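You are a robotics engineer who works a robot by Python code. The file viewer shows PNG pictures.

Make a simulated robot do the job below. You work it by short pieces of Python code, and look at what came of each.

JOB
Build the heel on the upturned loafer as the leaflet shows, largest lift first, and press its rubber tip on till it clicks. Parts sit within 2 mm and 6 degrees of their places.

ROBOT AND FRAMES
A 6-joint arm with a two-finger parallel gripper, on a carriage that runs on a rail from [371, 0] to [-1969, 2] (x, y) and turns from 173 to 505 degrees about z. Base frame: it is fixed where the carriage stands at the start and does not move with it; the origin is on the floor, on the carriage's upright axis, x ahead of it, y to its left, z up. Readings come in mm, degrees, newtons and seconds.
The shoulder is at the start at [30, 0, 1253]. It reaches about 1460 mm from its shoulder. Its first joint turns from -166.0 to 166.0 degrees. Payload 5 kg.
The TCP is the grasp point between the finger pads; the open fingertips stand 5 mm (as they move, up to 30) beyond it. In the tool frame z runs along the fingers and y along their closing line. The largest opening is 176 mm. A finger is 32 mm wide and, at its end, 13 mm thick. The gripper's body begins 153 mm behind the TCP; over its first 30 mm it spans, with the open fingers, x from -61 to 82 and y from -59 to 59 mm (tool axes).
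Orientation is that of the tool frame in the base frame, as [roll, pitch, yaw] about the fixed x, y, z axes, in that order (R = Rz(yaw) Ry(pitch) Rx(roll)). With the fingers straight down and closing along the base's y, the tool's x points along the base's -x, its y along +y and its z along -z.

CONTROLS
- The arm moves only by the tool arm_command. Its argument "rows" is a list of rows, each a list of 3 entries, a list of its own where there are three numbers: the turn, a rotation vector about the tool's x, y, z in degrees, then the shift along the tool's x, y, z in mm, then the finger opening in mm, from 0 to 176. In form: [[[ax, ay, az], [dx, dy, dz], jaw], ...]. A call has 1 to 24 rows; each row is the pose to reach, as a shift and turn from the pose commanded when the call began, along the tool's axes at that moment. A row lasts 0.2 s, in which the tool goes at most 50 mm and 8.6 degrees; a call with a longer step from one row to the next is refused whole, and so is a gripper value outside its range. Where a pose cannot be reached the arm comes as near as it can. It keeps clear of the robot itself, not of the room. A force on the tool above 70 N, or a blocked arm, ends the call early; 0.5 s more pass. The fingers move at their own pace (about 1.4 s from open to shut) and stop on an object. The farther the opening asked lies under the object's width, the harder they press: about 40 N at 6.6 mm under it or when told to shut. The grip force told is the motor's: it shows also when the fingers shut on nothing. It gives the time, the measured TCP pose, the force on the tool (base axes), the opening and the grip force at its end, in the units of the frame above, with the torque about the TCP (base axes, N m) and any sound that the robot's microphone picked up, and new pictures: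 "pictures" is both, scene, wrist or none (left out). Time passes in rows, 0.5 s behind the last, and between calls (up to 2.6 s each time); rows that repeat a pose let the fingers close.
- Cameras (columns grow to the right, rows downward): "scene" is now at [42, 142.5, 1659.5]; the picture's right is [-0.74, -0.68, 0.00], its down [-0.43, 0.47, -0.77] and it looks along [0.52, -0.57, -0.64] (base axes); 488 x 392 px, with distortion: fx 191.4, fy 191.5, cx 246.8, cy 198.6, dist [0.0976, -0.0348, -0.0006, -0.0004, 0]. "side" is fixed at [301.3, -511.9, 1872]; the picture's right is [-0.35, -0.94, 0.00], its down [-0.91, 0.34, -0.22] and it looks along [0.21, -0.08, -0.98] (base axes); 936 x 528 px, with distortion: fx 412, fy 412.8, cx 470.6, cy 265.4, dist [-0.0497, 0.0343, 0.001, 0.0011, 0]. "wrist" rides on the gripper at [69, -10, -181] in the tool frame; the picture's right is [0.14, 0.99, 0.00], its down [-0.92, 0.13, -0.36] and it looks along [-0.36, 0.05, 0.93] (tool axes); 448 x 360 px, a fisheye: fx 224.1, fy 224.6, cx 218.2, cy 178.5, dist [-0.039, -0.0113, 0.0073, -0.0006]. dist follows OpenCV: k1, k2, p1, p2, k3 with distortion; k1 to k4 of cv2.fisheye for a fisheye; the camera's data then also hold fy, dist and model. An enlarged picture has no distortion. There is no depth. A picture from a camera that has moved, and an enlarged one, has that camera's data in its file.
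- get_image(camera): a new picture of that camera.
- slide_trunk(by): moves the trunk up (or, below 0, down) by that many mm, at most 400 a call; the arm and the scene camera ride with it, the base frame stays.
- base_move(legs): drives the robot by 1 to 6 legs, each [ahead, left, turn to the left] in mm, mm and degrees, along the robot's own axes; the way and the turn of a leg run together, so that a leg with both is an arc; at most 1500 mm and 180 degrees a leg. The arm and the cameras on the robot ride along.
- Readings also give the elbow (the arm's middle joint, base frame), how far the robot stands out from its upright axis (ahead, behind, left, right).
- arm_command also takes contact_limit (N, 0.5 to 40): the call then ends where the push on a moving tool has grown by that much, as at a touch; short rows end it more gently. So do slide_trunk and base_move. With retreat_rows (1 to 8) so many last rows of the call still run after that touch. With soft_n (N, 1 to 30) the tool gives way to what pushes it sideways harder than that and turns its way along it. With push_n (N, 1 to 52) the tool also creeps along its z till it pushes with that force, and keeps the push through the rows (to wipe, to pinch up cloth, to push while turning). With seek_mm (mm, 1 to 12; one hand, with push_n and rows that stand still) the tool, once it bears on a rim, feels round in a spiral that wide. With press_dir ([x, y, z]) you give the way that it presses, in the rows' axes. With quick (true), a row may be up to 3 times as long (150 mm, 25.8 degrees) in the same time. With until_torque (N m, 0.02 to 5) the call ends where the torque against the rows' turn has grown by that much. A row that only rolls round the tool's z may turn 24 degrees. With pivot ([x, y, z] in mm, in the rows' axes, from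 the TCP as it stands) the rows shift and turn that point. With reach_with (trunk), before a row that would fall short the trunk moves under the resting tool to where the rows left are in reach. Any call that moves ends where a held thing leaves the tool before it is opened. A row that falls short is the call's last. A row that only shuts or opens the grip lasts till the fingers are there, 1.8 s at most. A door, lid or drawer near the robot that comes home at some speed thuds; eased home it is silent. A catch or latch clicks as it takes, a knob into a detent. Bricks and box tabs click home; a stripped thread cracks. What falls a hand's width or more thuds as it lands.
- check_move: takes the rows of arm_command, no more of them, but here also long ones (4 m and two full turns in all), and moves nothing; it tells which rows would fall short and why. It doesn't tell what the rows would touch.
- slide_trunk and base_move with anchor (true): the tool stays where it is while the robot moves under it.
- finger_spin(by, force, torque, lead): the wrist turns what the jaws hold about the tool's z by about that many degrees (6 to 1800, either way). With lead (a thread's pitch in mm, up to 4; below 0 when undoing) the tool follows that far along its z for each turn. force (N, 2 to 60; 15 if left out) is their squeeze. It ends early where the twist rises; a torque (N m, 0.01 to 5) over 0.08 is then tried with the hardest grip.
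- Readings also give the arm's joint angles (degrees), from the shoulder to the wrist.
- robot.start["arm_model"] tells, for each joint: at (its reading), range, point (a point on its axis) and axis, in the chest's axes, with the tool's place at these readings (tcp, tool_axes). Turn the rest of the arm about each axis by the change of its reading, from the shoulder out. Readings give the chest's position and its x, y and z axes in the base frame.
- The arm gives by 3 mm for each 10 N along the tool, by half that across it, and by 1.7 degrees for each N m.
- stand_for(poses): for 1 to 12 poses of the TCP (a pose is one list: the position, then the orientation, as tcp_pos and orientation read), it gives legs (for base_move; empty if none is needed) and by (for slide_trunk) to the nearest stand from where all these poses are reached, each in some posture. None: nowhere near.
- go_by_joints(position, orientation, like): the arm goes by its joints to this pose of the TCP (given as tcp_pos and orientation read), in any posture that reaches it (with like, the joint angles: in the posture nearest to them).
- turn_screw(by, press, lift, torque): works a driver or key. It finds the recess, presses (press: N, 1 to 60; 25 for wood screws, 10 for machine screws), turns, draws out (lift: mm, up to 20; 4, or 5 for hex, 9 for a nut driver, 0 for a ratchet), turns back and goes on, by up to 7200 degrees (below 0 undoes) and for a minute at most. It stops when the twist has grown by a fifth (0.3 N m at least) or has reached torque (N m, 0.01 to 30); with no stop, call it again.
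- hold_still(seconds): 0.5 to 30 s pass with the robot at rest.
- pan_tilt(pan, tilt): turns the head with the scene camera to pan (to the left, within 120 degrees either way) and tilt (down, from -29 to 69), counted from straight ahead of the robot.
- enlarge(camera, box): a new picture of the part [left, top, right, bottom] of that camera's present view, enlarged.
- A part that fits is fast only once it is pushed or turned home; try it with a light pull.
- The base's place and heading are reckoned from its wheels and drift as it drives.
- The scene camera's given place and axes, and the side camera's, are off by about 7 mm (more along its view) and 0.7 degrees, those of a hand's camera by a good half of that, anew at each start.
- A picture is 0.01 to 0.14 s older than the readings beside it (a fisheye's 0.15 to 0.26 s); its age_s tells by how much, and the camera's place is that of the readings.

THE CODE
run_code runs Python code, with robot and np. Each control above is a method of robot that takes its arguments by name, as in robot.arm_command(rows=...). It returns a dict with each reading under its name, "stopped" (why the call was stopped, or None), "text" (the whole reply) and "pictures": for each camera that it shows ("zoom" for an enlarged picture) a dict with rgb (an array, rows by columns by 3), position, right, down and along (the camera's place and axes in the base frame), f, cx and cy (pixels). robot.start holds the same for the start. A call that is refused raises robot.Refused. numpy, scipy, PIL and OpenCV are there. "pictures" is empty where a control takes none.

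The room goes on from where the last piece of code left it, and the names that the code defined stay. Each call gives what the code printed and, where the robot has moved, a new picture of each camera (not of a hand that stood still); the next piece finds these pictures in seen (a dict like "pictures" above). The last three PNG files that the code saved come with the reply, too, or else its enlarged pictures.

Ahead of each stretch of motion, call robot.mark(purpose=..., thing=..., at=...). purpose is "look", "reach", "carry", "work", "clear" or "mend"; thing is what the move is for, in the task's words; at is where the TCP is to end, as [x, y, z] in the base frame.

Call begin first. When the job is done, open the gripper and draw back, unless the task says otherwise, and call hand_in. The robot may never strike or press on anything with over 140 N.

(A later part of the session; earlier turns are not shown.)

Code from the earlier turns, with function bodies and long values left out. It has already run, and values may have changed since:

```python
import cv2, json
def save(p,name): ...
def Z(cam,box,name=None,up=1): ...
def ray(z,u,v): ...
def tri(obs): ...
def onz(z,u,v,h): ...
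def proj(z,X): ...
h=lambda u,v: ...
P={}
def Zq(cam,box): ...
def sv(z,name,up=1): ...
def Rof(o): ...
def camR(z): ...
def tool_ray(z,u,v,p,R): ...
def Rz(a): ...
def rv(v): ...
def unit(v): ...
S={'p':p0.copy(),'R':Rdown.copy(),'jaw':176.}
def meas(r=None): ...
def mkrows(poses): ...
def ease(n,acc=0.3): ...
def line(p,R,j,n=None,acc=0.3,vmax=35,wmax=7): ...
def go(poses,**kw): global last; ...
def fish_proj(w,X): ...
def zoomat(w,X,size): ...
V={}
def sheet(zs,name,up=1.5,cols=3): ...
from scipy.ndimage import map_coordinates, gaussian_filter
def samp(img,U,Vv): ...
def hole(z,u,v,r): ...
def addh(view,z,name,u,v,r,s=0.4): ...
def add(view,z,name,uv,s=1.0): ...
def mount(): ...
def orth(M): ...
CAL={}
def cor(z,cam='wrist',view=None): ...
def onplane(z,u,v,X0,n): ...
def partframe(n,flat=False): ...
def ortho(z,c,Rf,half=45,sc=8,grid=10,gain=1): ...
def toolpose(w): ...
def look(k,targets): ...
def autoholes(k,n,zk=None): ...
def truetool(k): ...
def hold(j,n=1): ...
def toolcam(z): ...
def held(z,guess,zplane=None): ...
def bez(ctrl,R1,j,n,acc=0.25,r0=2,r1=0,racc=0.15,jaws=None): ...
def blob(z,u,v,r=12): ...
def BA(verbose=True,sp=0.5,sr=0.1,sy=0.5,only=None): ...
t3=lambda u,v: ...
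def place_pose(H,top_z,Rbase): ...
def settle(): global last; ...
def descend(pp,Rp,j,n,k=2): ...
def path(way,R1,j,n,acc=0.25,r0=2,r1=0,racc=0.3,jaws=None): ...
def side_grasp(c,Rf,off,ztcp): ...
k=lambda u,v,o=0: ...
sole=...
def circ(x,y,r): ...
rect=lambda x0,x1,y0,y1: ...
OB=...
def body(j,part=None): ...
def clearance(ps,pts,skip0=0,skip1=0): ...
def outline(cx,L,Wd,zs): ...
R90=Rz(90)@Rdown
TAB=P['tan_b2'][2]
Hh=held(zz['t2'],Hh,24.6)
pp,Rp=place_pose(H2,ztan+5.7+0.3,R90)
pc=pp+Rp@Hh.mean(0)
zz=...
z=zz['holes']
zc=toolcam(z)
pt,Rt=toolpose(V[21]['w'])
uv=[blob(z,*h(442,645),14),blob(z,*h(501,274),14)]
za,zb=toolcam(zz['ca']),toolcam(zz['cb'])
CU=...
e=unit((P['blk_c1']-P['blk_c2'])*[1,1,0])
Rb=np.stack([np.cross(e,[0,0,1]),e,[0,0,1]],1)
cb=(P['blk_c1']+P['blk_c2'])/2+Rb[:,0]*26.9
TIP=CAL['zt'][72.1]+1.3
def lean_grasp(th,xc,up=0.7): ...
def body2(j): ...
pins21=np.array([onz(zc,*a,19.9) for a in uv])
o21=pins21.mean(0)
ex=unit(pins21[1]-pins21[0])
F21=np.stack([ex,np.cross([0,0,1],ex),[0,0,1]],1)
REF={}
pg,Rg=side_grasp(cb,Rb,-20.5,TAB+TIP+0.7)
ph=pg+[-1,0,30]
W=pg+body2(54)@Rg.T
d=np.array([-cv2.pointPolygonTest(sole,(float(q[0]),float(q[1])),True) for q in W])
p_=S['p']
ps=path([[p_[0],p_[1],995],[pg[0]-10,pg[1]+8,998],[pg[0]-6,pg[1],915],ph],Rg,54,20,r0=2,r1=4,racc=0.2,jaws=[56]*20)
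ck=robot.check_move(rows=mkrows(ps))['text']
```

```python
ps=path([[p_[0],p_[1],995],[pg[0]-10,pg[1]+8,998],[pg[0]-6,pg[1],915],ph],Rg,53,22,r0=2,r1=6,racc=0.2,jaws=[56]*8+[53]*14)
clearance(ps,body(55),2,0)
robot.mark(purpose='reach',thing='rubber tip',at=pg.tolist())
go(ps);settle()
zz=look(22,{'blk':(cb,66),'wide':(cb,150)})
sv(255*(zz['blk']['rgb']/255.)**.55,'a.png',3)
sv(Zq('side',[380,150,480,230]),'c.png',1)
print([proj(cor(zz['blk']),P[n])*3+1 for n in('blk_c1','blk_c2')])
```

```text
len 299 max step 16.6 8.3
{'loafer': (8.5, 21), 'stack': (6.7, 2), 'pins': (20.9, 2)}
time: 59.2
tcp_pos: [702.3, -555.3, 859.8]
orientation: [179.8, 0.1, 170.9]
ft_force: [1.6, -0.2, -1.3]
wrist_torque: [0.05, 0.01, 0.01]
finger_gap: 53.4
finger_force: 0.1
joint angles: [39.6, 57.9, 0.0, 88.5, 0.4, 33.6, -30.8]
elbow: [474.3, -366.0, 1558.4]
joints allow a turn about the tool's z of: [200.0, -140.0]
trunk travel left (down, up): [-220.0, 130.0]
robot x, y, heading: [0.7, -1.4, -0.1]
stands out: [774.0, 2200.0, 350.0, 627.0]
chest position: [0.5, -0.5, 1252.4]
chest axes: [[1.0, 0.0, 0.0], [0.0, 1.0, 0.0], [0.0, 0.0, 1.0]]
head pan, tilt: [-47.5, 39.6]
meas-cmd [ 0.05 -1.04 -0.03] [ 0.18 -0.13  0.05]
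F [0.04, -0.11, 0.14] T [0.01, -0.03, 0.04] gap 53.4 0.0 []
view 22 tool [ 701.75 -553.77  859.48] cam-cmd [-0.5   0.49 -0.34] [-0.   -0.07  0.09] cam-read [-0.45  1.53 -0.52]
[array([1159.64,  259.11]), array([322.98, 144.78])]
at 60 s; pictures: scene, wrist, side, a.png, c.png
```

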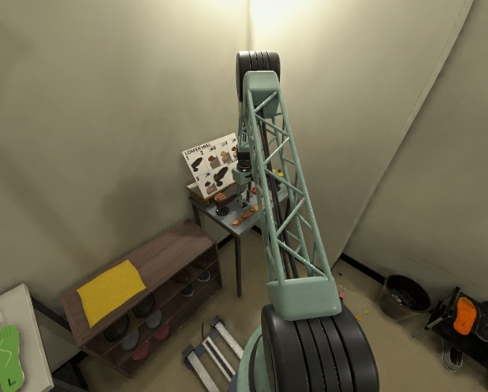

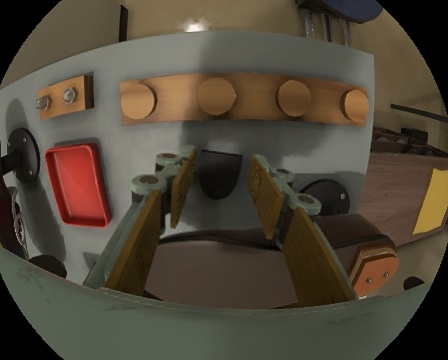

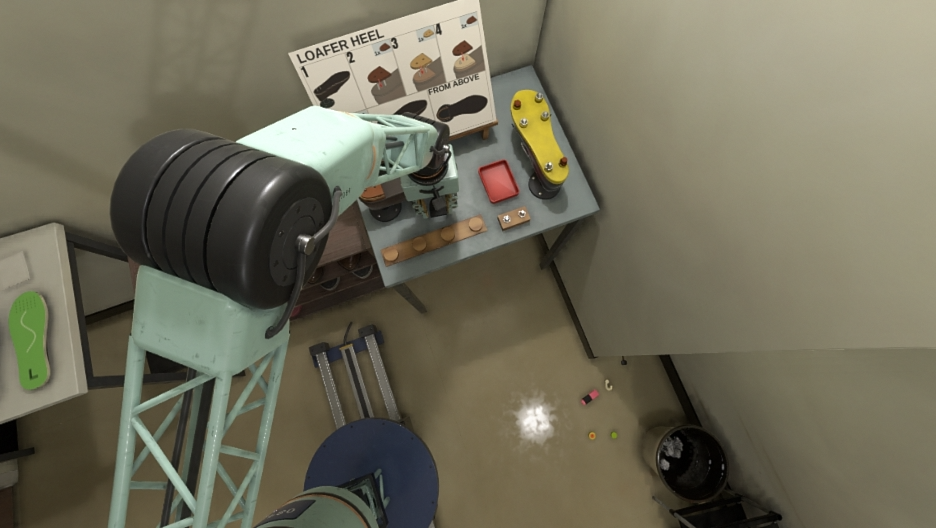

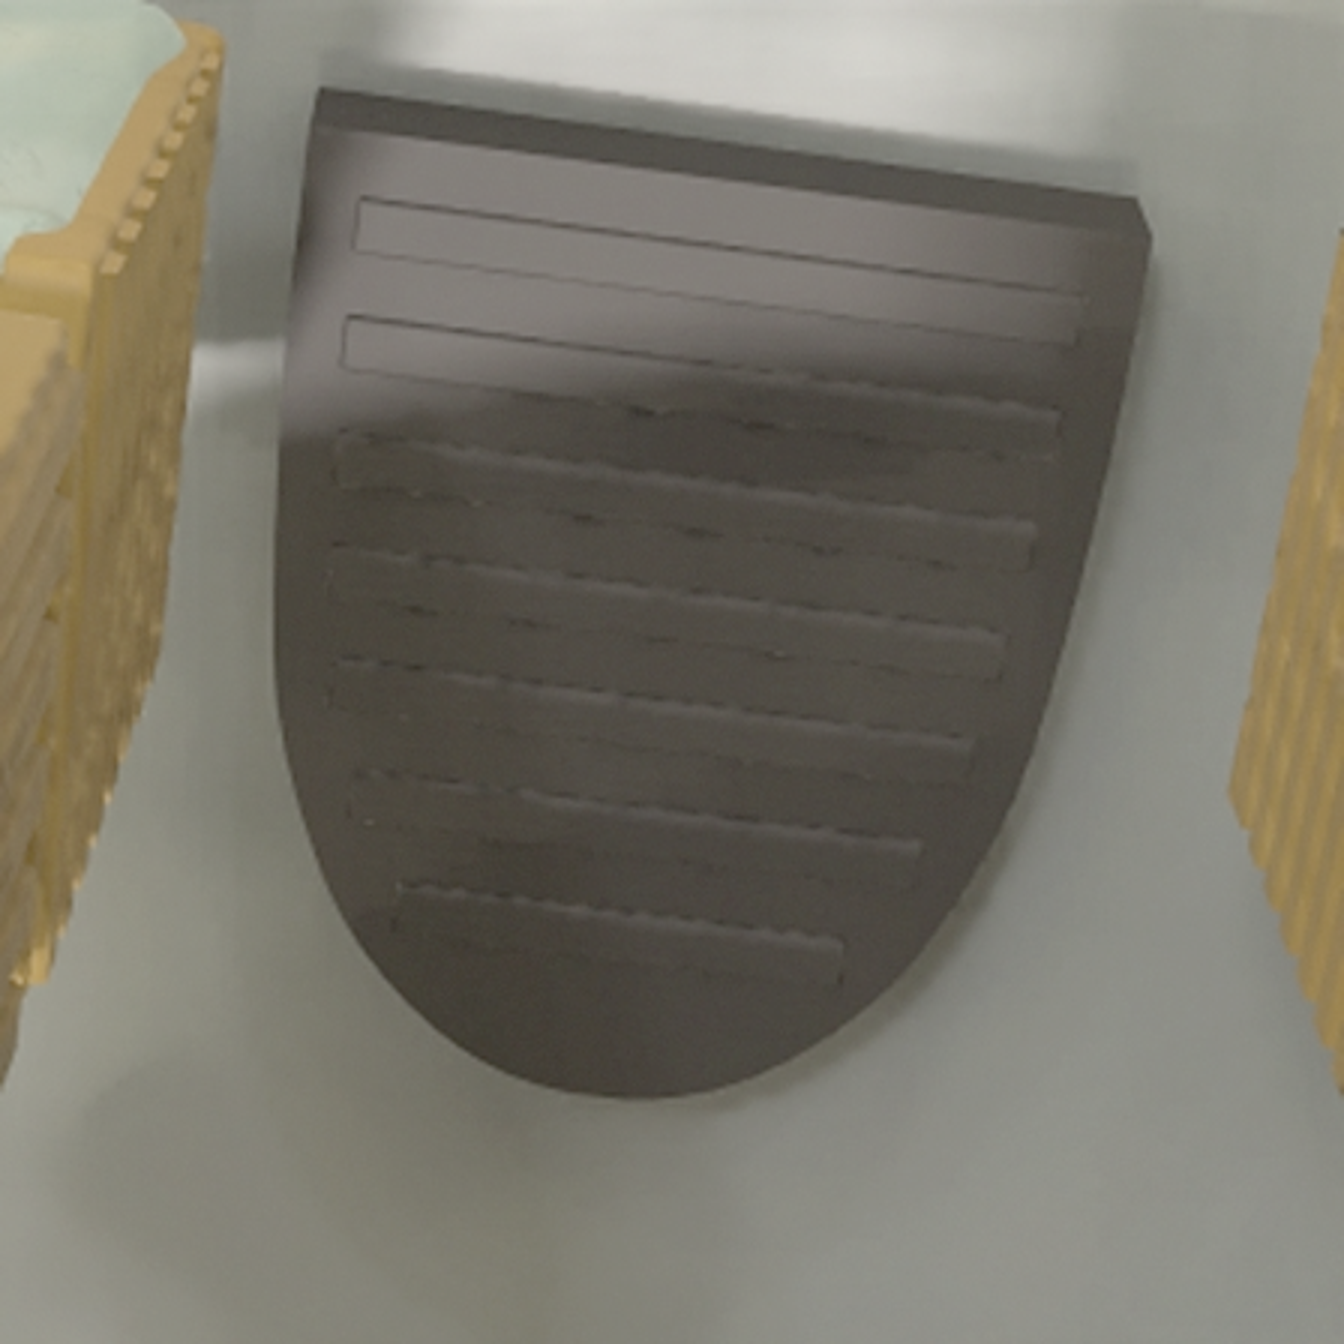

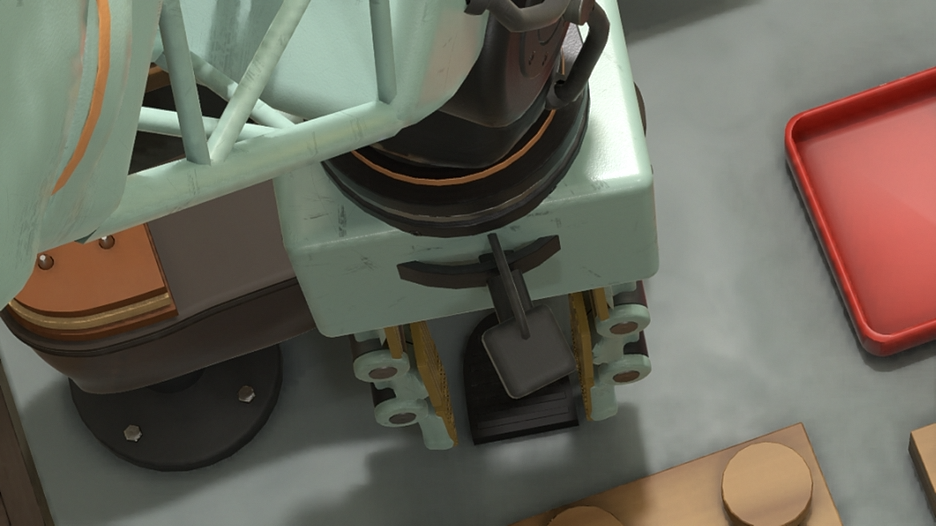

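```python
z=zz['blk']
add(22,z,'blk_c2',t3(314,126),0.5);add(22,z,'blk_c1',t3(1152,237),0.5);add(22,z,'blk_b2',t3(321,87),0.5)
import copy
CAL21=copy.deepcopy(CAL)
BA(only='blk')
e=unit((P['blk_c1']-P['blk_c2'])*[1,1,0]);Rb=np.stack([np.cross(e,[0,0,1]),e,[0,0,1]],1);cb=(P['blk_c1']+P['blk_c2'])/2+Rb[:,0]*27
TAB=P['tan_b2'][2];TIP=CAL['zt'][72.1]+1.3
S['p'],S['R']=truetool(22)
pg,Rg=side_grasp(cb,Rb,-20,TAB+TIP+0.5);print(pg,pg-S['p'])
robot.mark(purpose='reach',thing='rubber tip',at=pg.tolist())
r=go(descend(pg,Rg,53,8,3),contact_limit=4)
settle()
zz=look(23,{'blk':(cb,68)})
sv(255*(zz['blk']['rgb']/255.)**.55,'a.png',3)
```

```text
cost 54.6209438731407
wrist [-4.93  0.82  3.15  0.01  0.23 -0.02] [0.24 0.54 1.38 0.07 0.06 0.07]
0 [-0.09 -0.21  0.14] [-0.02 -0.   -0.01]
1 [ 0.17  0.31 -0.06] [ 0.08  0.02 -0.21]
2 [-0.61  0.2   0.24] [0.03 0.08 0.16]
3 [-0.11  0.58  0.26] [ 0.12  0.01 -0.04]
5 [-0.7   0.58 -0.09] [ 0.06  0.11 -0.87]
6 [-0.16  0.03  0.34] [-0.04  0.08 -0.04]
7 [-0.1  -0.15 -0.29] [-0.05 -0.09 -0.11]
10 [-0.29 -0.12 -0.49] [-0.04  0.05 -0.1 ]
13 [ 0.22 -0.13  0.02] [-0.02 -0.04 -0.1 ]
15 [ 0.07  0.44 -0.05] [ 0.06 -0.05 -0.21]
16 [ 0.82 -0.2  -0.  ] [-0.02 -0.13  0.09]
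22 [ 0.55  0.37 -0.05] [ 0.04 -0.1  -0.12]
blk_b2 [ 693.21 -575.41  799.68] [0.35 0.28 1.5 ]
blk_c1 [ 700.34 -531.21  807.42] [0.35 0.27 1.49]
blk_c2 [ 693.29 -575.33  807.44] [0.34 0.27 1.49]
{72.1: (27.9, 1.32), 84: (26.77, 1.32), 175.8: (3.02, 1.3)} 15.703528609192446 0.15628562056981024
rms 0.5367754045356299
out 2 blk_c2 [2.98 0.78]
[ 703.73 -554.38  829.39] [  1.11  -0.95 -30.17]
time: 61.7
tcp_pos: [703.9, -555.9, 829.1]
orientation: [179.8, 0.1, 170.9]
ft_force: [0.2, 1.0, 1.3]
wrist_torque: [-0.06, -0.03, -0.02]
finger_gap: 53.4
finger_force: 0.1
joint angles: [39.5, 60.1, 0.0, 87.8, 0.4, 32.0, -30.8]
elbow: [482.2, -372.9, 1538.1]
joints allow a turn about the tool's z of: [200.0, -140.0]
trunk travel left (down, up): [-220.0, 130.0]
robot x, y, heading: [0.7, -1.4, -0.1]
stands out: [776.0, 2200.0, 350.0, 627.0]
chest position: [0.4, -0.4, 1252.5]
chest axes: [[1.0, 0.0001, 0.0001], [-0.0001, 1.0, -0.0001], [-0.0001, 0.0001, 1.0]]
head pan, tilt: [-47.5, 39.6]
meas-cmd [ 0.17 -1.52 -0.29] [ 0.18 -0.13 -0.02]
F [0.55, 0.31, 1.14] T [-0.03, 0.05, 0.03] gap 53.4 0.1 []
view 23 tool [ 703.92 -555.61  829.83] cam-cmd [ 0.19 -1.23  0.45] [ 0.01 -0.03  0.05] cam-read [0.12 0.29 0.73]
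at 62 s; pictures: scene, wrist, side, a.png
```

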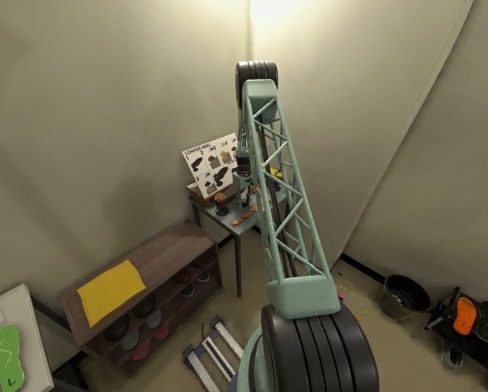

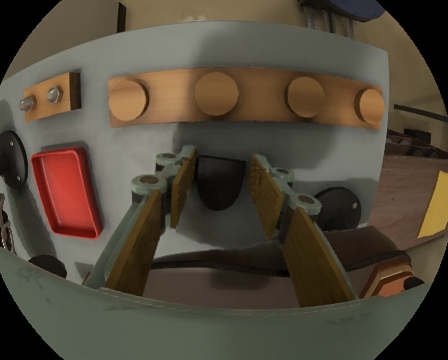

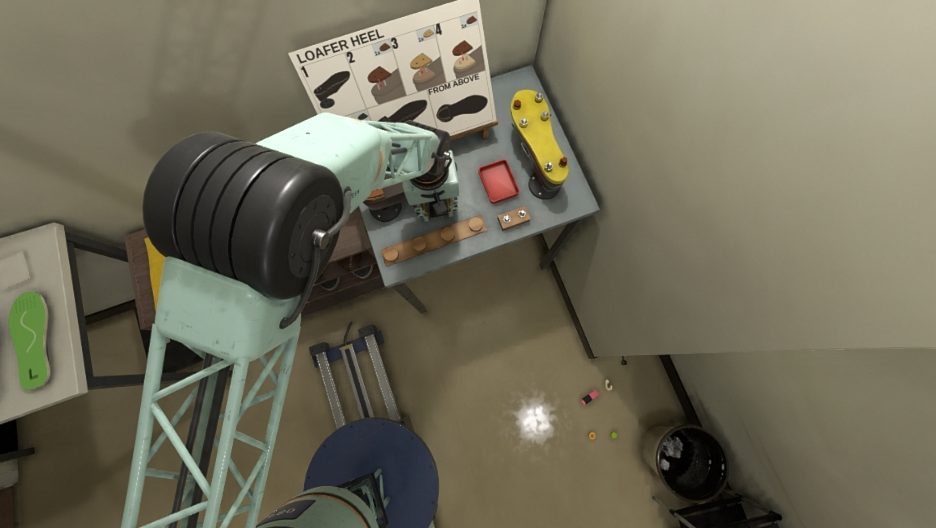

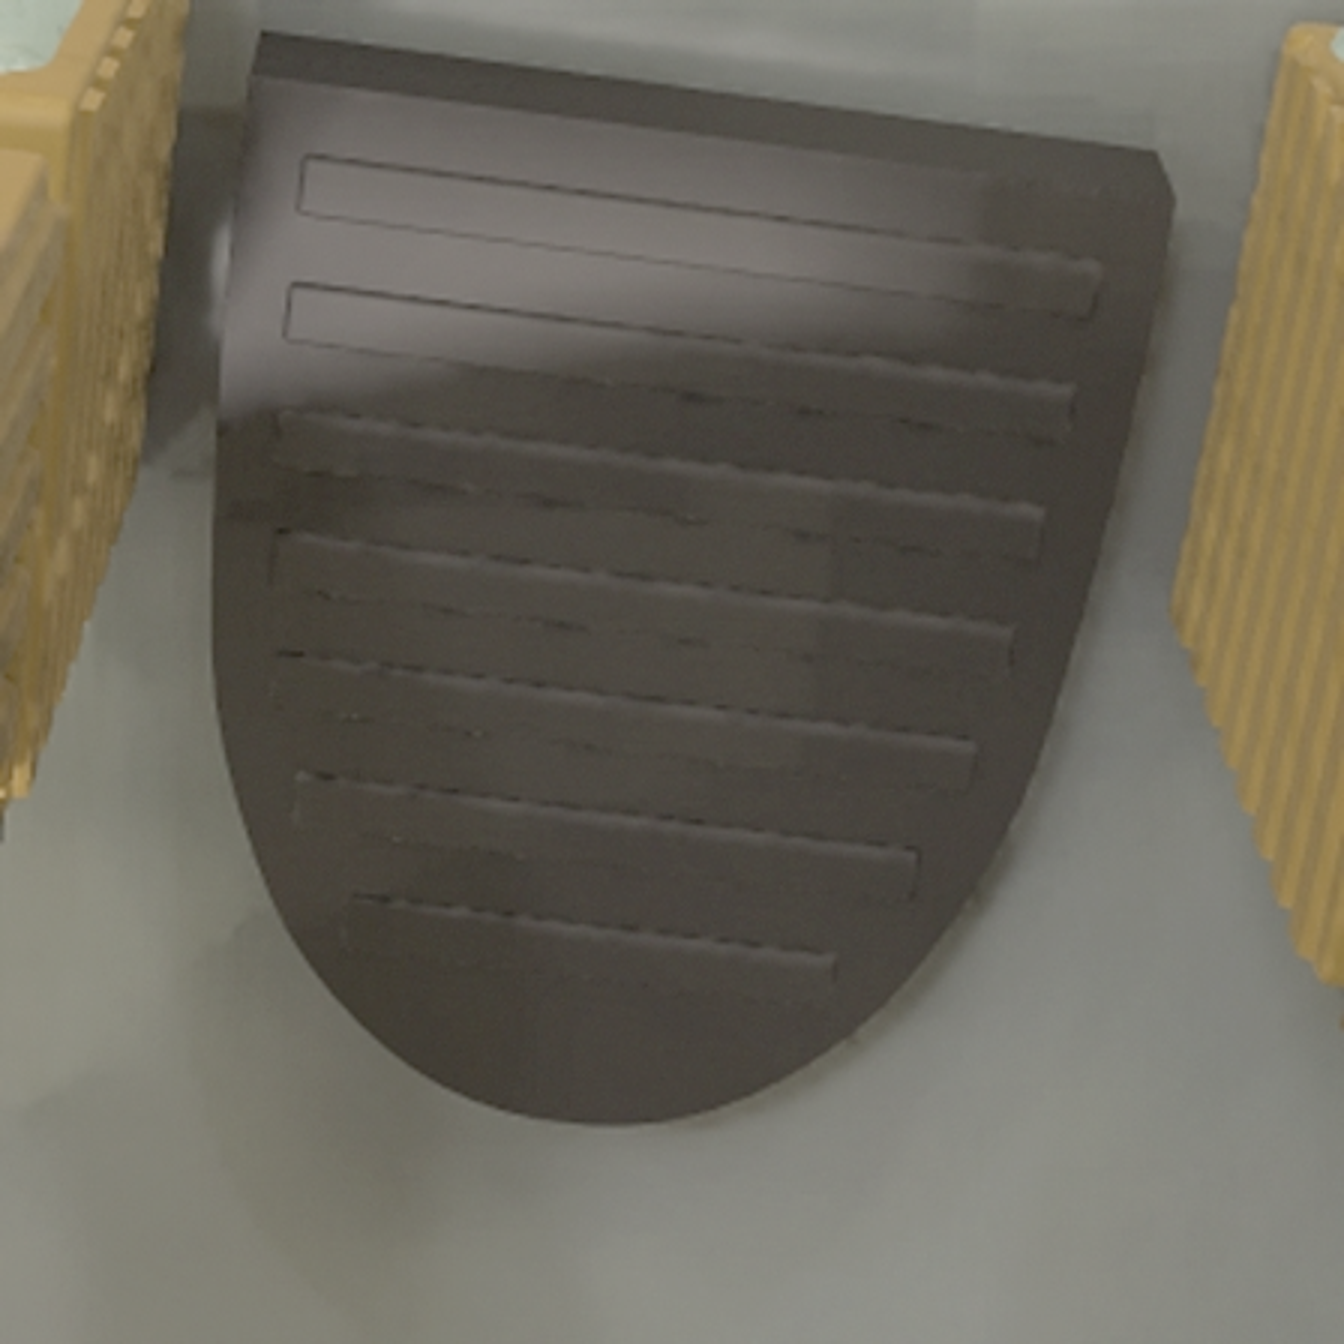

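```python
zc=toolcam(zz['blk'])
for zt_ in(21.5,22.3):
    A,B=onz(zc,*t3(251,73),zt_),onz(zc,*t3(1175,199),zt_);A2,B2=onz(zc,*t3(261,31),zt_+7.8),onz(zc,*t3(1157,152),zt_+7.8)
    print(A,B,np.linalg.norm(A-B),A2,B2,np.linalg.norm(A2-B2),onz(zc,*t3(570,1123),zt_))
q=S['p']+[0,0,0.3]
go([(q,S['R'],36)]*2);settle()
zz=look(24,{'blk':(cb,68)})
sv(255*(zz['blk']['rgb']/255.)**.55,'a.png',3)
```

```text
[  8.53 -23.08  21.5 ] [ 8.43 21.67 21.5 ] 44.75453724566237 [  8.47 -23.14  29.3 ] [ 8.45 21.76 29.3 ] 44.9053294565777 [-45.7   -0.31  21.5 ]
[  8.3  -23.11  22.3 ] [ 8.19 21.82 22.3 ] 44.933961455879604 [  8.25 -23.17  30.1 ] [ 8.22 21.9  30.1 ] 45.07858587671094 [-46.15  -0.25  22.3 ]
time: 63.3
tcp_pos: [703.4, -556.1, 829.2]
orientation: [-179.8, -0.2, 170.9]
ft_force: [0.1, 0.5, -0.4]
wrist_torque: [-0.02, -0.02, 0.04]
finger_gap: 44.8
finger_force: 39.1
joint angles: [39.4, 60.1, 0.0, 87.8, -0.2, 32.1, -30.2]
elbow: [482.1, -373.6, 1539.2]
joints allow a turn about the tool's z of: [200.0, -140.0]
trunk travel left (down, up): [-220.0, 130.0]
robot x, y, heading: [0.7, -1.4, -0.1]
stands out: [777.0, 2200.0, 350.0, 626.0]
chest position: [0.5, -0.5, 1252.4]
chest axes: [[1.0, 0.0, 0.0], [0.0, 1.0, 0.0], [0.0, 0.0, 1.0]]
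head pan, tilt: [-47.5, 39.6]
meas-cmd [-0.33 -1.72 -0.49] [-0.17  0.23 -0.02]
F [0.14, 0.07, 0.42] T [-0.01, 0.02, 0.01] gap 44.8 38.9 []
view 24 tool [ 703.92 -555.28  829.88] cam-cmd [ 0.19 -0.9   0.2 ] [-0.27  0.1   0.06] cam-read [0.62 0.52 0.48]
at 64 s; pictures: scene, wrist, side, a.png
```

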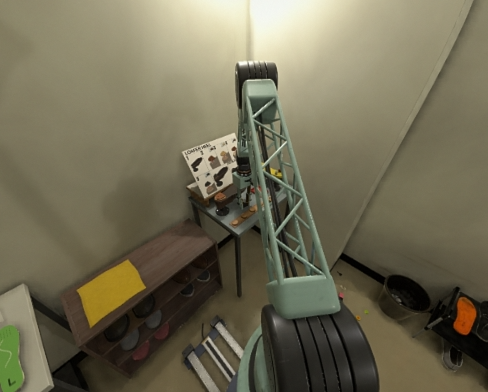

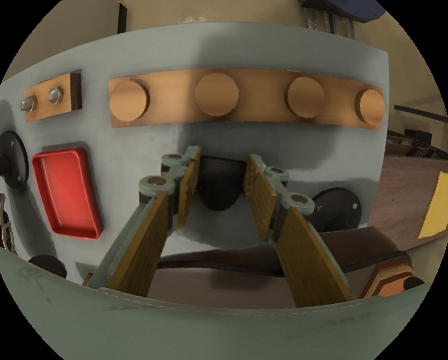

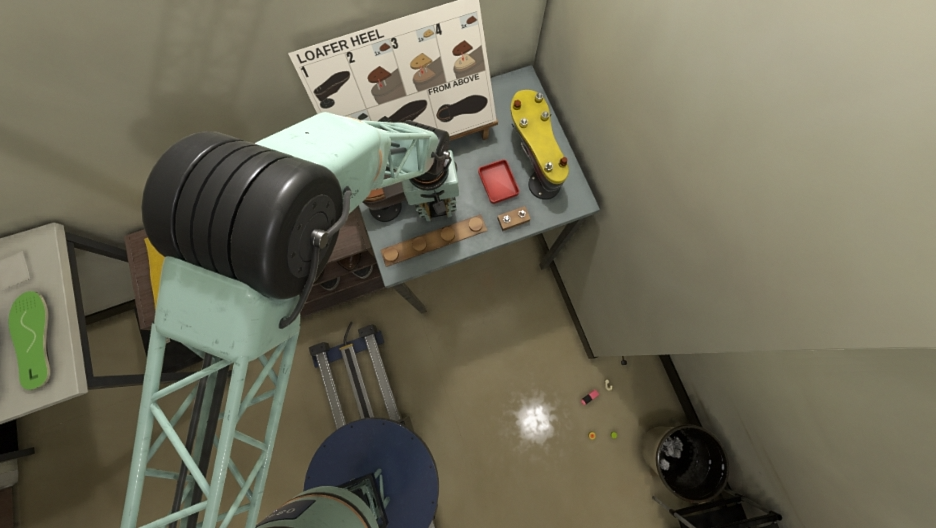

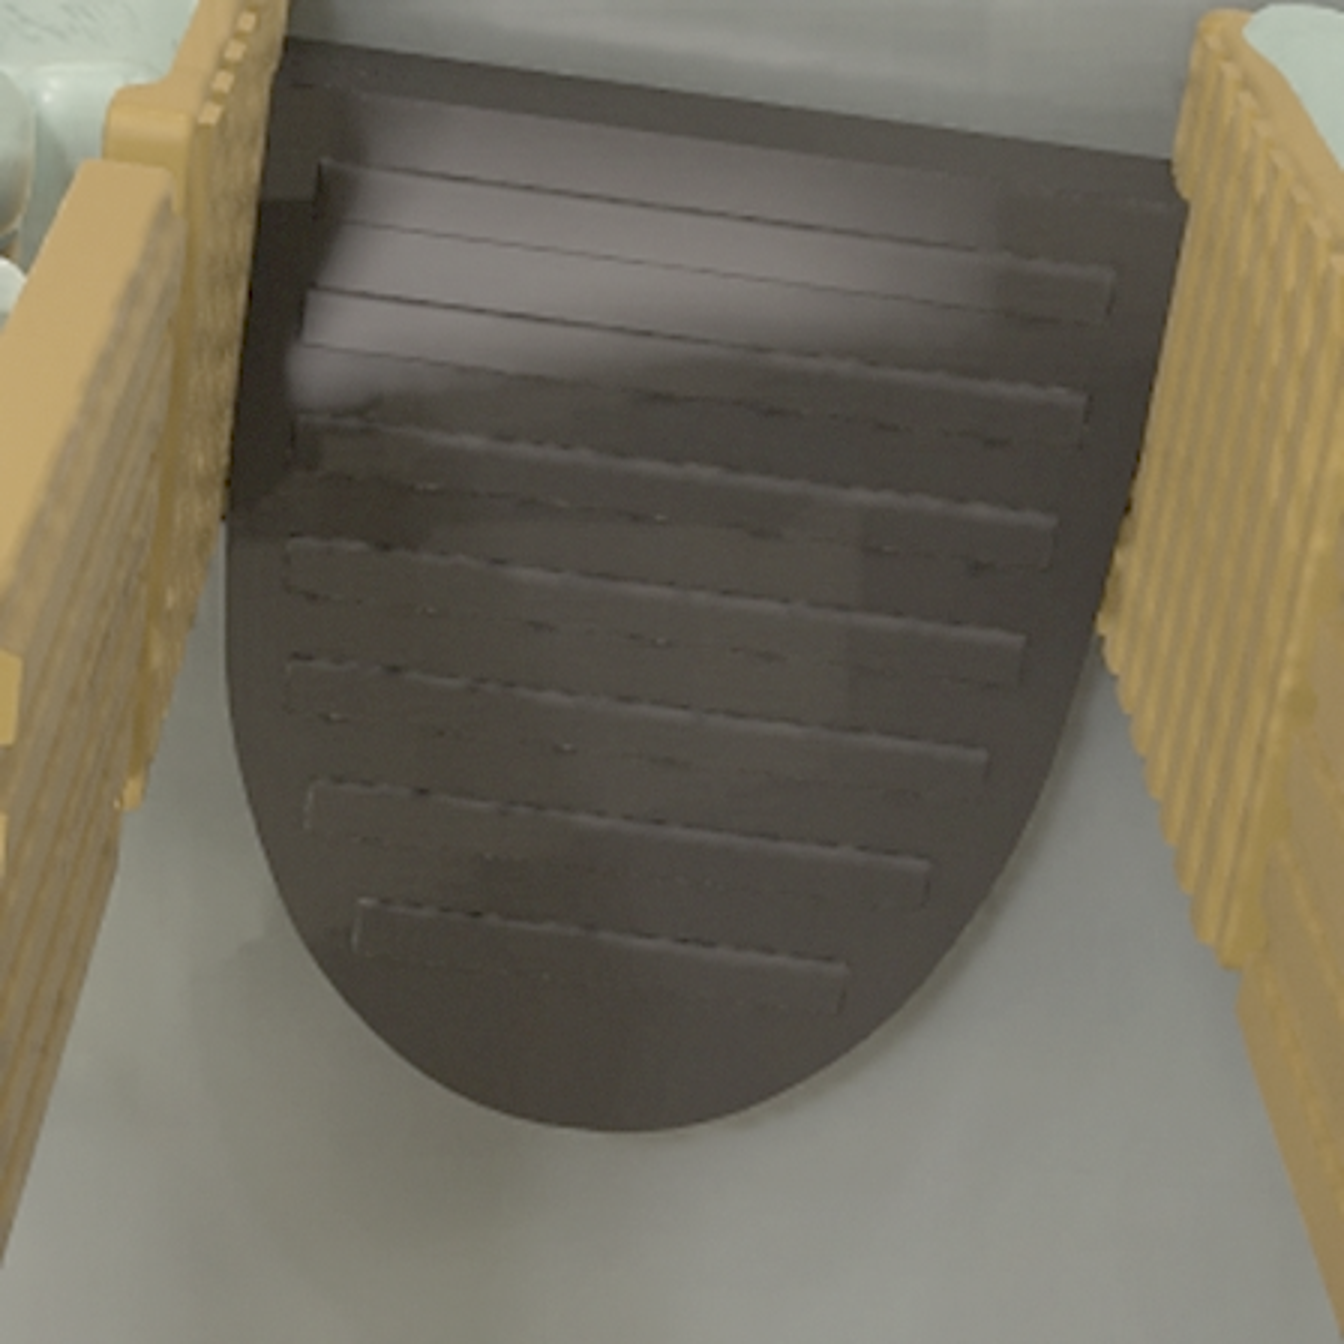

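```python
def edge(zc,X0,d,L=2.0,wd=0.8):
    X0=np.asarray(X0,float);d=unit(d);t=np.arange(-L,L+.01,0.04);side=np.cross(d,[0,0,1])
    W=X0+t[:,None,None]*d+np.linspace(-wd,wd,7)[None,:,None]*side
    q=proj(zc,W);c_=samp(zc['rgb'],q[...,0],q[...,1]).mean(1)
    g=np.linalg.norm(gaussian_filter(c_,(3,0),order=(1,0)),axis=1);i=np.argmax(g[5:-5])+5
    wg=g[i-4:i+5];return X0+d*(t[i-4:i+5]*wg).sum()/wg.sum()
def tip_pose(z,zt_=21.6,x0=8.3,y0=0):
    zc=toolcam(z)
    E=np.array([edge(zc,[x0,y,zt_+7.9],[1,0,0],1.2) for y in np.arange(-17,18,2.)]);m,b=np.polyfit(E[:,1],E[:,0],1)
    mids=[]
    for xp,hw in((4,20.7),(8,19.7),(12,18.3),(16,16.3),(20,13.6)):
        l=edge(zc,[b-27-xp,y0-hw,zt_],[0,1,0],2.5,.15);r_=edge(zc,[b-27-xp,y0+hw,zt_],[0,1,0],2.5,.15);mids.append((l[0],(l[1]+r_[1])/2,r_[1]-l[1]))
    mids=np.array(mids);ap=edge(zc,[b-54.2,y0,zt_],[1,0,0],2.5)
    print('flat x',round(b,2),'slope deg',round(np.degrees(m),2),'sd',(E[:,0]-m*E[:,1]-b).std().round(3),'length',round(b-ap[0],2));print(mids.T)
    ax=unit([-1,m,0]);xm,ym=np.median(mids[:,0]),np.median(mids[:,1])
    c_=np.array([b-27,ym+(b-27-xm)*ax[1]/ax[0],zt_]);return np.array([c_+12*ax,c_-12*ax])
tip_pose(V[23]['z']['blk'],y0=-.6)
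Hb=tip_pose(zz['blk']);print(Hb)
S['p'],S['R']=toolpose(V[24]['w']);p_=S['p']
pp,Rp=place_pose(Hb,P['p1t'][2]+7.9+3,R90);pp+=[-0.5,-0.7,0];print(pp)
ps=path([p_+[-4,0,16],[662,-549,872],[664,-540,988],pp+[-12,-12,26],pp],Rp,36,24,r0=6,r1=2,racc=0.25,acc=0.3)
print(np.array([q[0] for q in ps]));clearance(ps,body(45,outline(-18.7,27.5,45,(21.6,29.5))),1,2)
print(robot.check_move(rows=mkrows(ps))['text'])
```

```text
flat x 8.5 slope deg -0.0 sd 0.002 length 54.26
[[-22.5  -26.5  -30.5  -34.5  -38.5 ]
 [ -0.68  -0.66  -0.08  -0.7   -0.64]
 [ 41.92  40.12  38.4   33.56  28.44]]
flat x 8.17 slope deg -0.32 sd 0.009 length 54.34
[[-22.83 -26.83 -30.83 -34.83 -38.83]
 [ -0.26  -0.26  -0.23  -0.26  -0.24]
 [ 41.95  40.12  37.24  33.72  28.51]]
[[-30.83  -0.26  21.6 ]
 [ -6.83  -0.12  21.6 ]]
[ 775.24 -432.23  969.63]
len 313 max step 16.7 7.6
[[ 703.43 -555.27  831.63]
 [ 701.51 -555.13  836.62]
 [ 697.05 -554.61  844.  ]
 [ 689.29 -553.48  852.42]
 [ 678.49 -551.71  860.91]
 [ 670.09 -549.76  873.69]
 [ 665.64 -548.02  889.42]
 [ 663.58 -546.48  905.88]
 [ 662.96 -545.09  922.48]
 [ 663.48 -543.48  939.05]
 [ 666.36 -539.75  955.  ]
 [ 672.33 -533.16  969.02]
 [ 681.19 -524.    979.66]
 [ 691.9  -513.3   986.55]
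 [ 703.47 -501.95  990.36]
 [ 715.39 -490.41  991.94]
 [ 727.37 -478.83  992.29]
 [ 739.2  -467.4   991.53]
 [ 750.24 -456.7   989.34]
 [ 759.79 -447.41  985.57]
 [ 767.18 -440.19  980.51]
 [ 772.01 -435.43  975.17]
 [ 774.5  -432.96  971.12]
 [ 775.24 -432.23  969.63]]
{'loafer': (4.1, 4), 'stack': (12.7, 21), 'pins': (11.7, 21), 'board': (20.6, 3), 'post2': (16.3, 4)}
every row is in reach
at 64 s; pictures: scene, wrist, side
```

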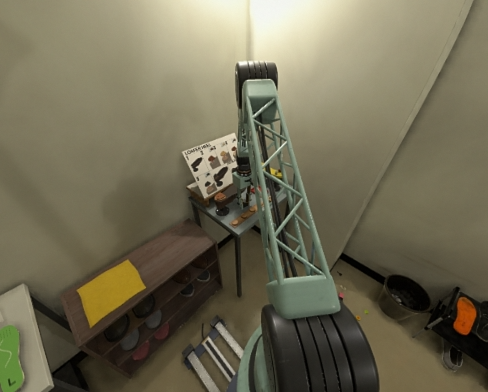

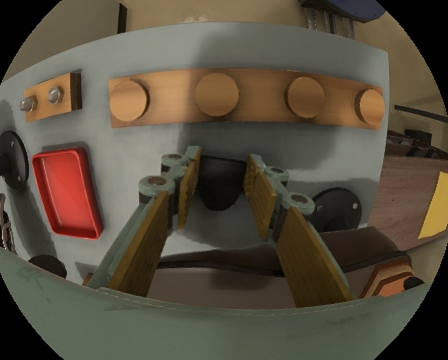

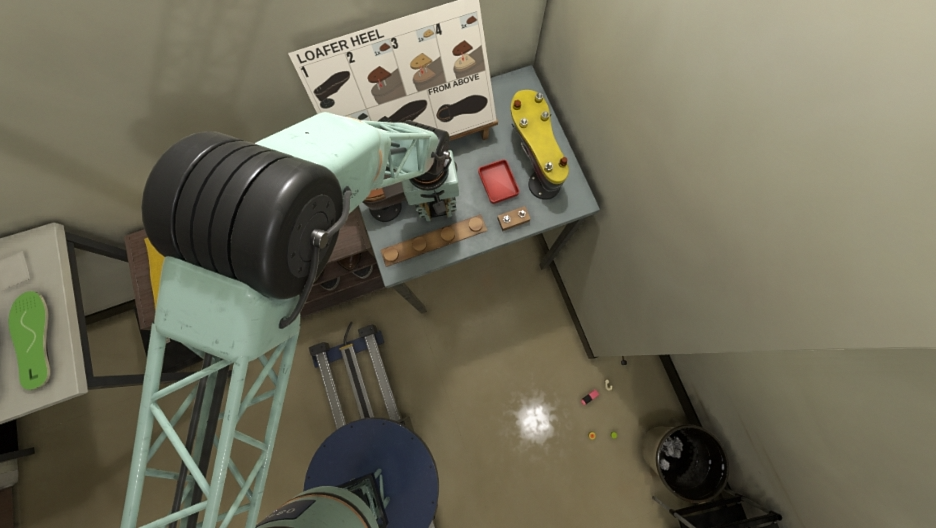

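```python
robot.mark(purpose='carry',thing='rubber tip',at=[pp[0],pp[1],962])
go(ps);settle()
pc=pp+Rp@Hb.mean(0)
zz=look(25,{'blk':(pc,68),'all':(pc+[0,-14,0],100),'ca':(pc+[20,-32,-10],50),'cb':(pc+[-20,-32,-10],50)})
sheet([zz['ca'],zz['cb']],'a.png',2);sv(255*(zz['all']['rgb']/255.)**.7,'b.png',2.5)
Hb2=tip_pose(zz['blk']);print(Hb2)
sv(Zq('scene',[195,175,257,225]),'c.png',2)
```

```text
time: 69.0
tcp_pos: [774.5, -432.1, 969.3]
orientation: [-179.9, 0.4, -89.9]
ft_force: [-0.1, 0.4, -0.3]
wrist_torque: [-0.02, 0.03, -0.01]
finger_gap: 44.8
finger_force: 38.9
joint angles: [30.3, 50.0, 0.0, 90.3, 0.6, 39.8, -120.9]
elbow: [487.6, -265.5, 1633.2]
joints allow a turn about the tool's z of: [290.0, -50.0]
trunk travel left (down, up): [-220.0, 130.0]
robot x, y, heading: [0.7, -1.4, -0.1]
stands out: [846.0, 2200.0, 350.0, 524.0]
chest position: [0.7, -0.5, 1252.4]
chest axes: [[1.0, 0.0, -0.0002], [0.0, 1.0, 0.0], [0.0002, 0.0, 1.0]]
head pan, tilt: [-47.5, 39.6]
meas-cmd [-0.74  0.13 -0.33] [ 0.4  -0.1  -0.15]
F [0.14, -0.2, -0.1] T [-0.02, 0.0, 0.02] gap 44.8 39.2 []
view 25 tool [ 774.98 -432.49  969.32] cam-cmd [-0.26 -0.26 -0.32] [ 0.37 -0.17 -0.22] cam-read [ 0.68 -0.19 -0.18]
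flat x 8.21 slope deg -0.37 sd 0.01 length 54.29
[[-22.79 -26.79 -30.79 -34.79 -38.79]
 [ -0.42  -0.3   -0.44  -0.32  -0.28]
 [ 42.04  39.98  37.43  33.59  28.28]]
[[-30.79  -0.32  21.6 ]
 [ -6.79  -0.17  21.6 ]]
at 69 s; pictures: scene, wrist, side, a.png, b.png, c.png
```

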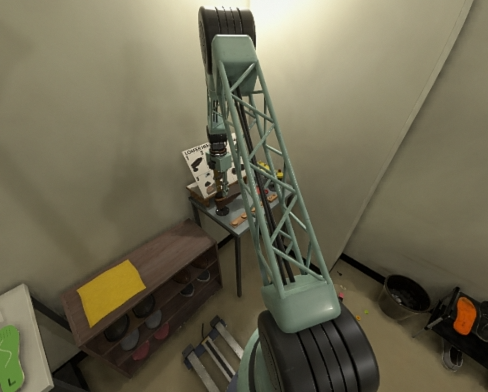

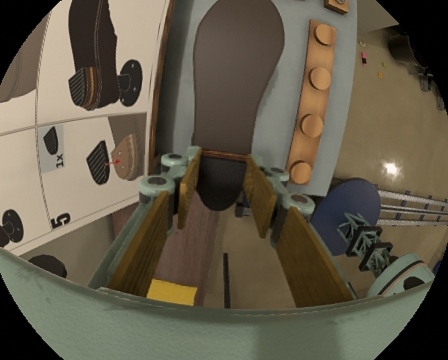

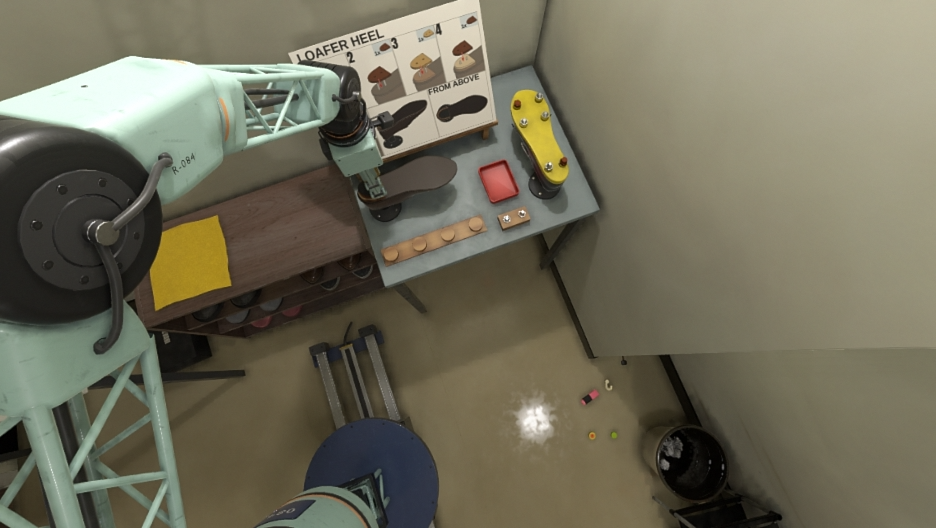

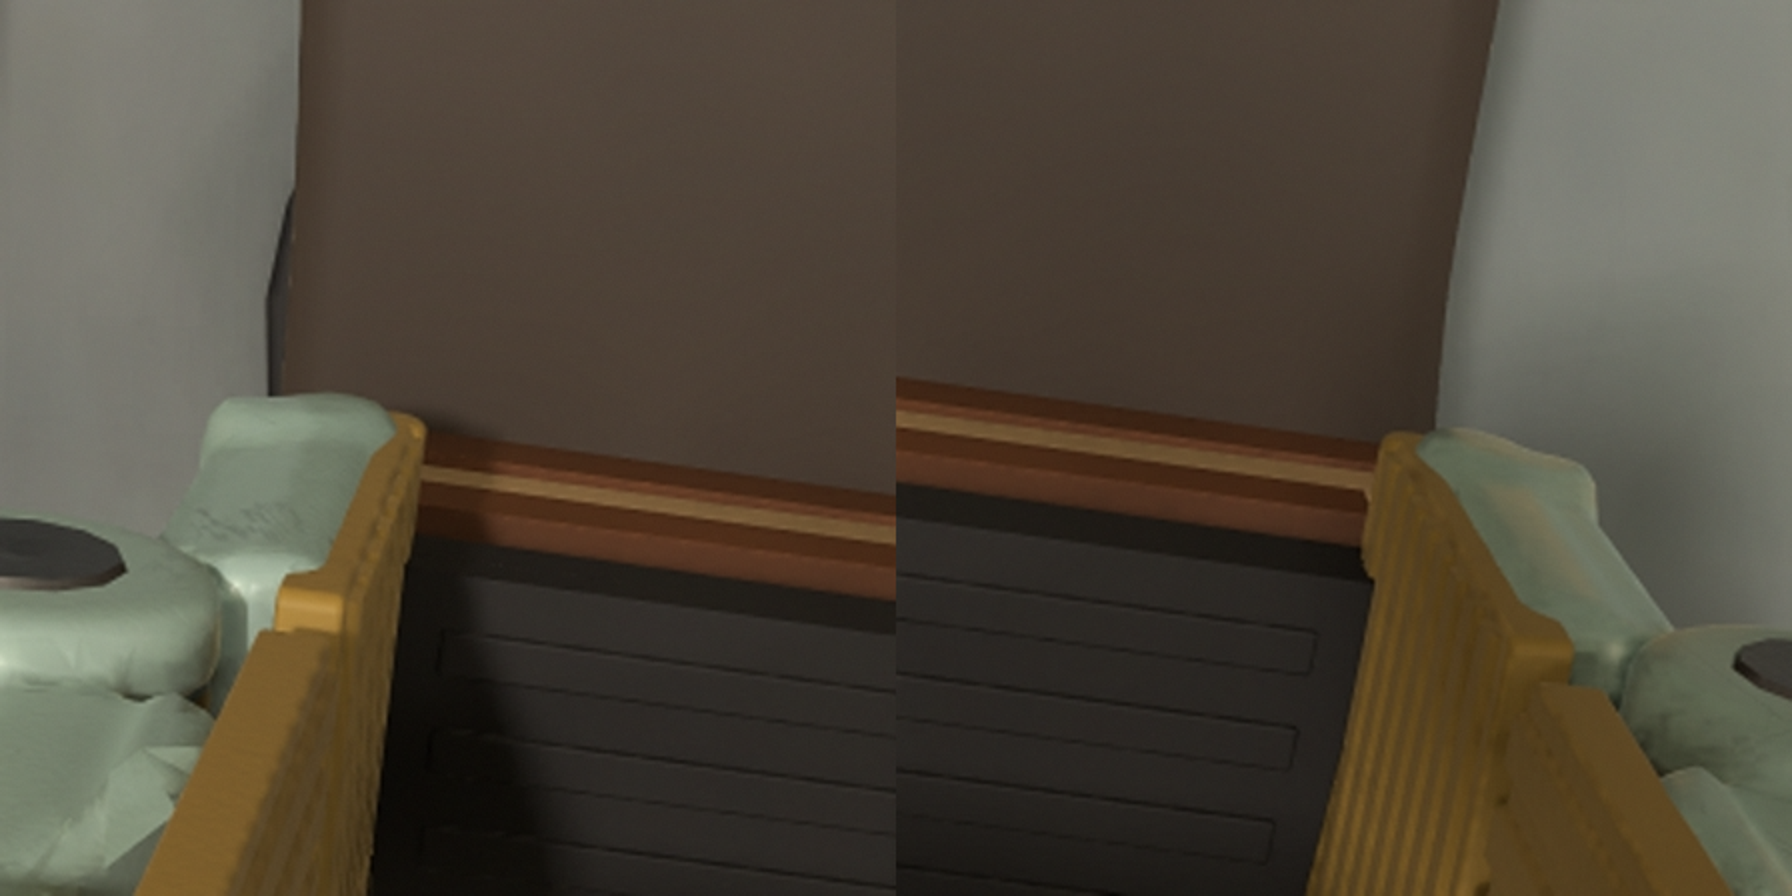

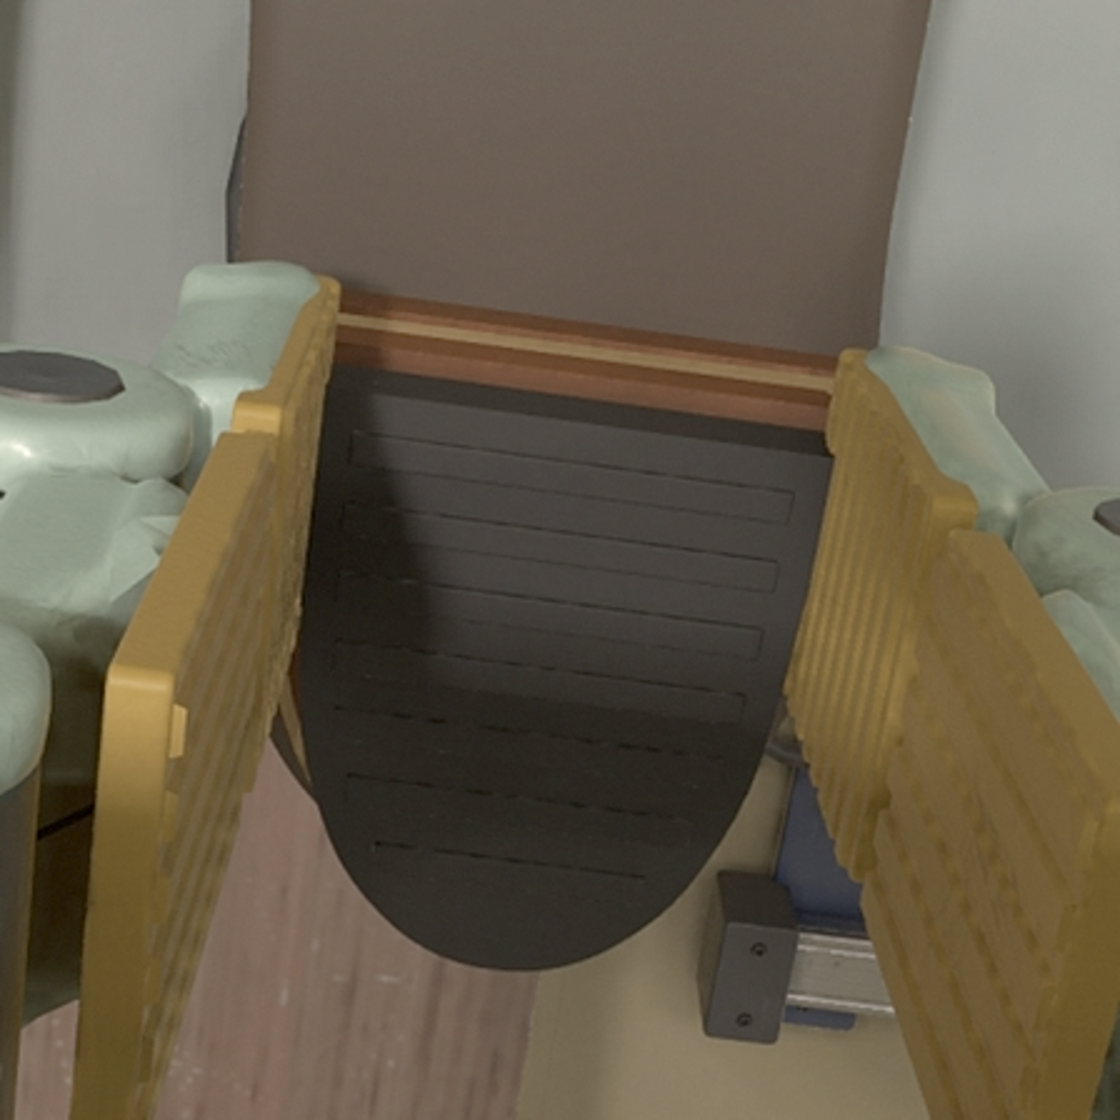

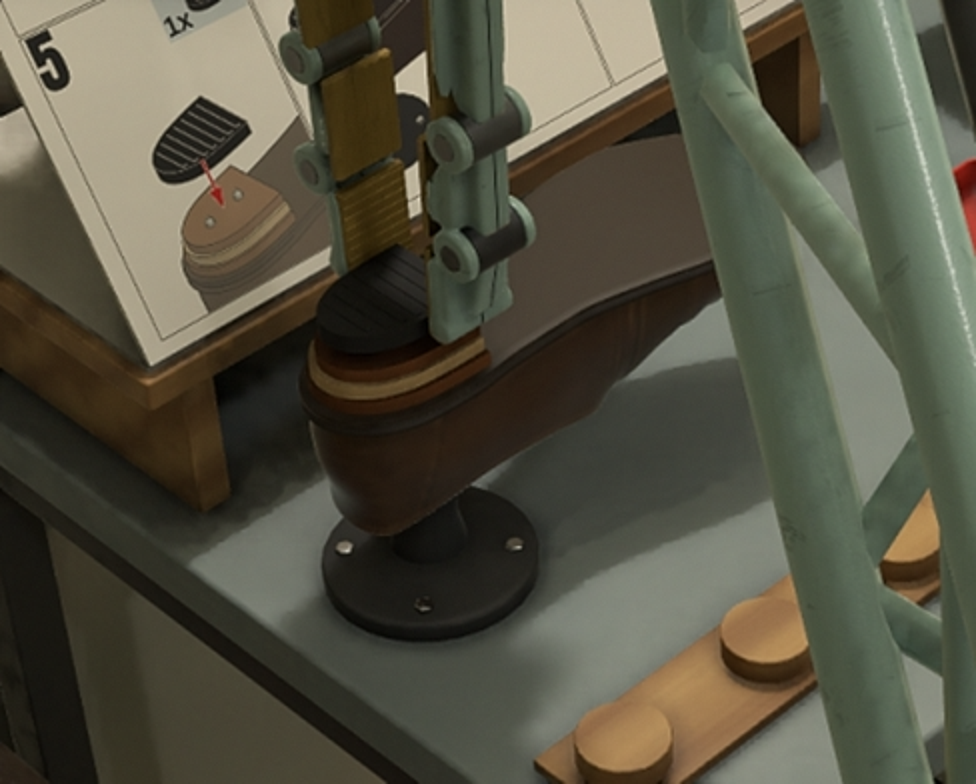

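```python
def stackref(vk,y0,zsm=932.6):
    out={}
    A,B=cor(V[vk]['z']['ca']),cor(V[vk]['z']['cb'])
    E=np.array([edge(A if x>775 else B,[x,y0,zsm],[0,1,0],0.7) for x in np.arange(757,790,2.)]);m,b=np.polyfit(E[:,0]-775,E[:,1],1)
    E2=np.array([edge(A if x>775 else B,[x,b,zsm-6],[0,1,0],0.5) for x in np.arange(757,790,2.)]);m2,b2=np.polyfit(E2[:,0]-775,E2[:,1],1)
    L=np.array([edge(A,[806.5,b-d,911.5],[1,0,0],2.5)[0] for d in(16,18)]);R_=np.array([edge(B,[743.5,b-d,911.5],[1,0,0],2.5)[0] for d in(16,18)])
    print(vk,'edge y',round(b,2),round(b2,2),'deg',np.degrees([m,m2]),'sd',(E[:,1]-m*(E[:,0]-775)-b).std().round(2),'sole',L,R_,'mid',((L+R_)/2),'w',L-R_)
    return np.array([(L+R_).mean()/2,b2]),np.degrees(m2)
zc=cor(V[21]['z']['holes']);PW=np.array([onz(zc,*a,937.15) for a in uv]);print(PW,np.linalg.norm(PW[0]-PW[1]))
zc=cor(zz['cb']);yg=onz(zc,*h(1100-896,477),932.6)[1];print(yg)
r21,a21=stackref(21,PW.mean(0)[1]-27.05);r25,a25=stackref(25,yg)
Rd=Rz(a25-a21)[:2,:2];PW25=PW.copy();PW25[:,:2]=(PW[:,:2]-r21)@Rd.T+r25
pt,Rt=toolpose(V[25]['w']);print(PW25,(PW25-pt)@Rt,Hb)
```

```text
[[ 774.65 -401.8   937.15]
 [ 774.63 -425.8   937.15]] 24.00409912477718
-440.65054200676366
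21 edge y -440.88 -440.88 deg [0.08 0.11] sd 0.01 sole [808.64 808.81] [744.28 744.32] mid [776.46 776.57] w [64.36 64.49]
25 edge y -440.63 -440.59 deg [0.01 0.05] sd 0.01 sole [807.4 808.2] [745.4  745.41] mid [776.4 776.8] w [62.   62.79]
[[ 774.77 -401.51  937.15]
 [ 774.73 -425.51  937.15]] [[-30.77   0.28  32.37]
 [ -6.77   0.34  32.21]] [[-30.83  -0.26  21.6 ]
 [ -6.83  -0.12  21.6 ]]
at 69 s; pictures: none, as the robot has not moved
```

```python
ims=[]
for vk,key in((20,'all'),(21,'all'),(25,'all')):
    zc=cor(V[vk]['z'][key]);ims.append(ortho(zc,np.array([775,-440,911.5]),np.eye(3),half=40,sc=7,grid=5,gain=1.5))
    for y in(-446,-450,-454,-458):
        l=edge(zc,[807,y,911.5],[1,0,0],3.5)[0];r_=edge(zc,[744,y,911.5],[1,0,0],3.5)[0];print(vk,y,round(l,2),round(r_,2),round((l+r_)/2,2),round(l-r_,2))
sheet(ims,'a.png',1)
```

```text
20 -446 809.39 743.38 776.38 66.0
20 -450 808.42 743.82 776.12 64.59
20 -454 808.46 744.14 776.3 64.32
20 -458 808.74 744.29 776.52 64.45
21 -446 809.42 743.54 776.48 65.88
21 -450 808.62 743.94 776.28 64.68
21 -454 809.03 744.26 776.64 64.76
21 -458 809.46 744.42 776.94 65.04
25 -446 810.34 744.62 777.48 65.73
25 -450 810.35 745.02 777.68 65.33
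25 -454 810.1 745.3 777.7 64.81
25 -458 809.66 745.42 777.54 64.24
at 69 s; pictures: a.png
```

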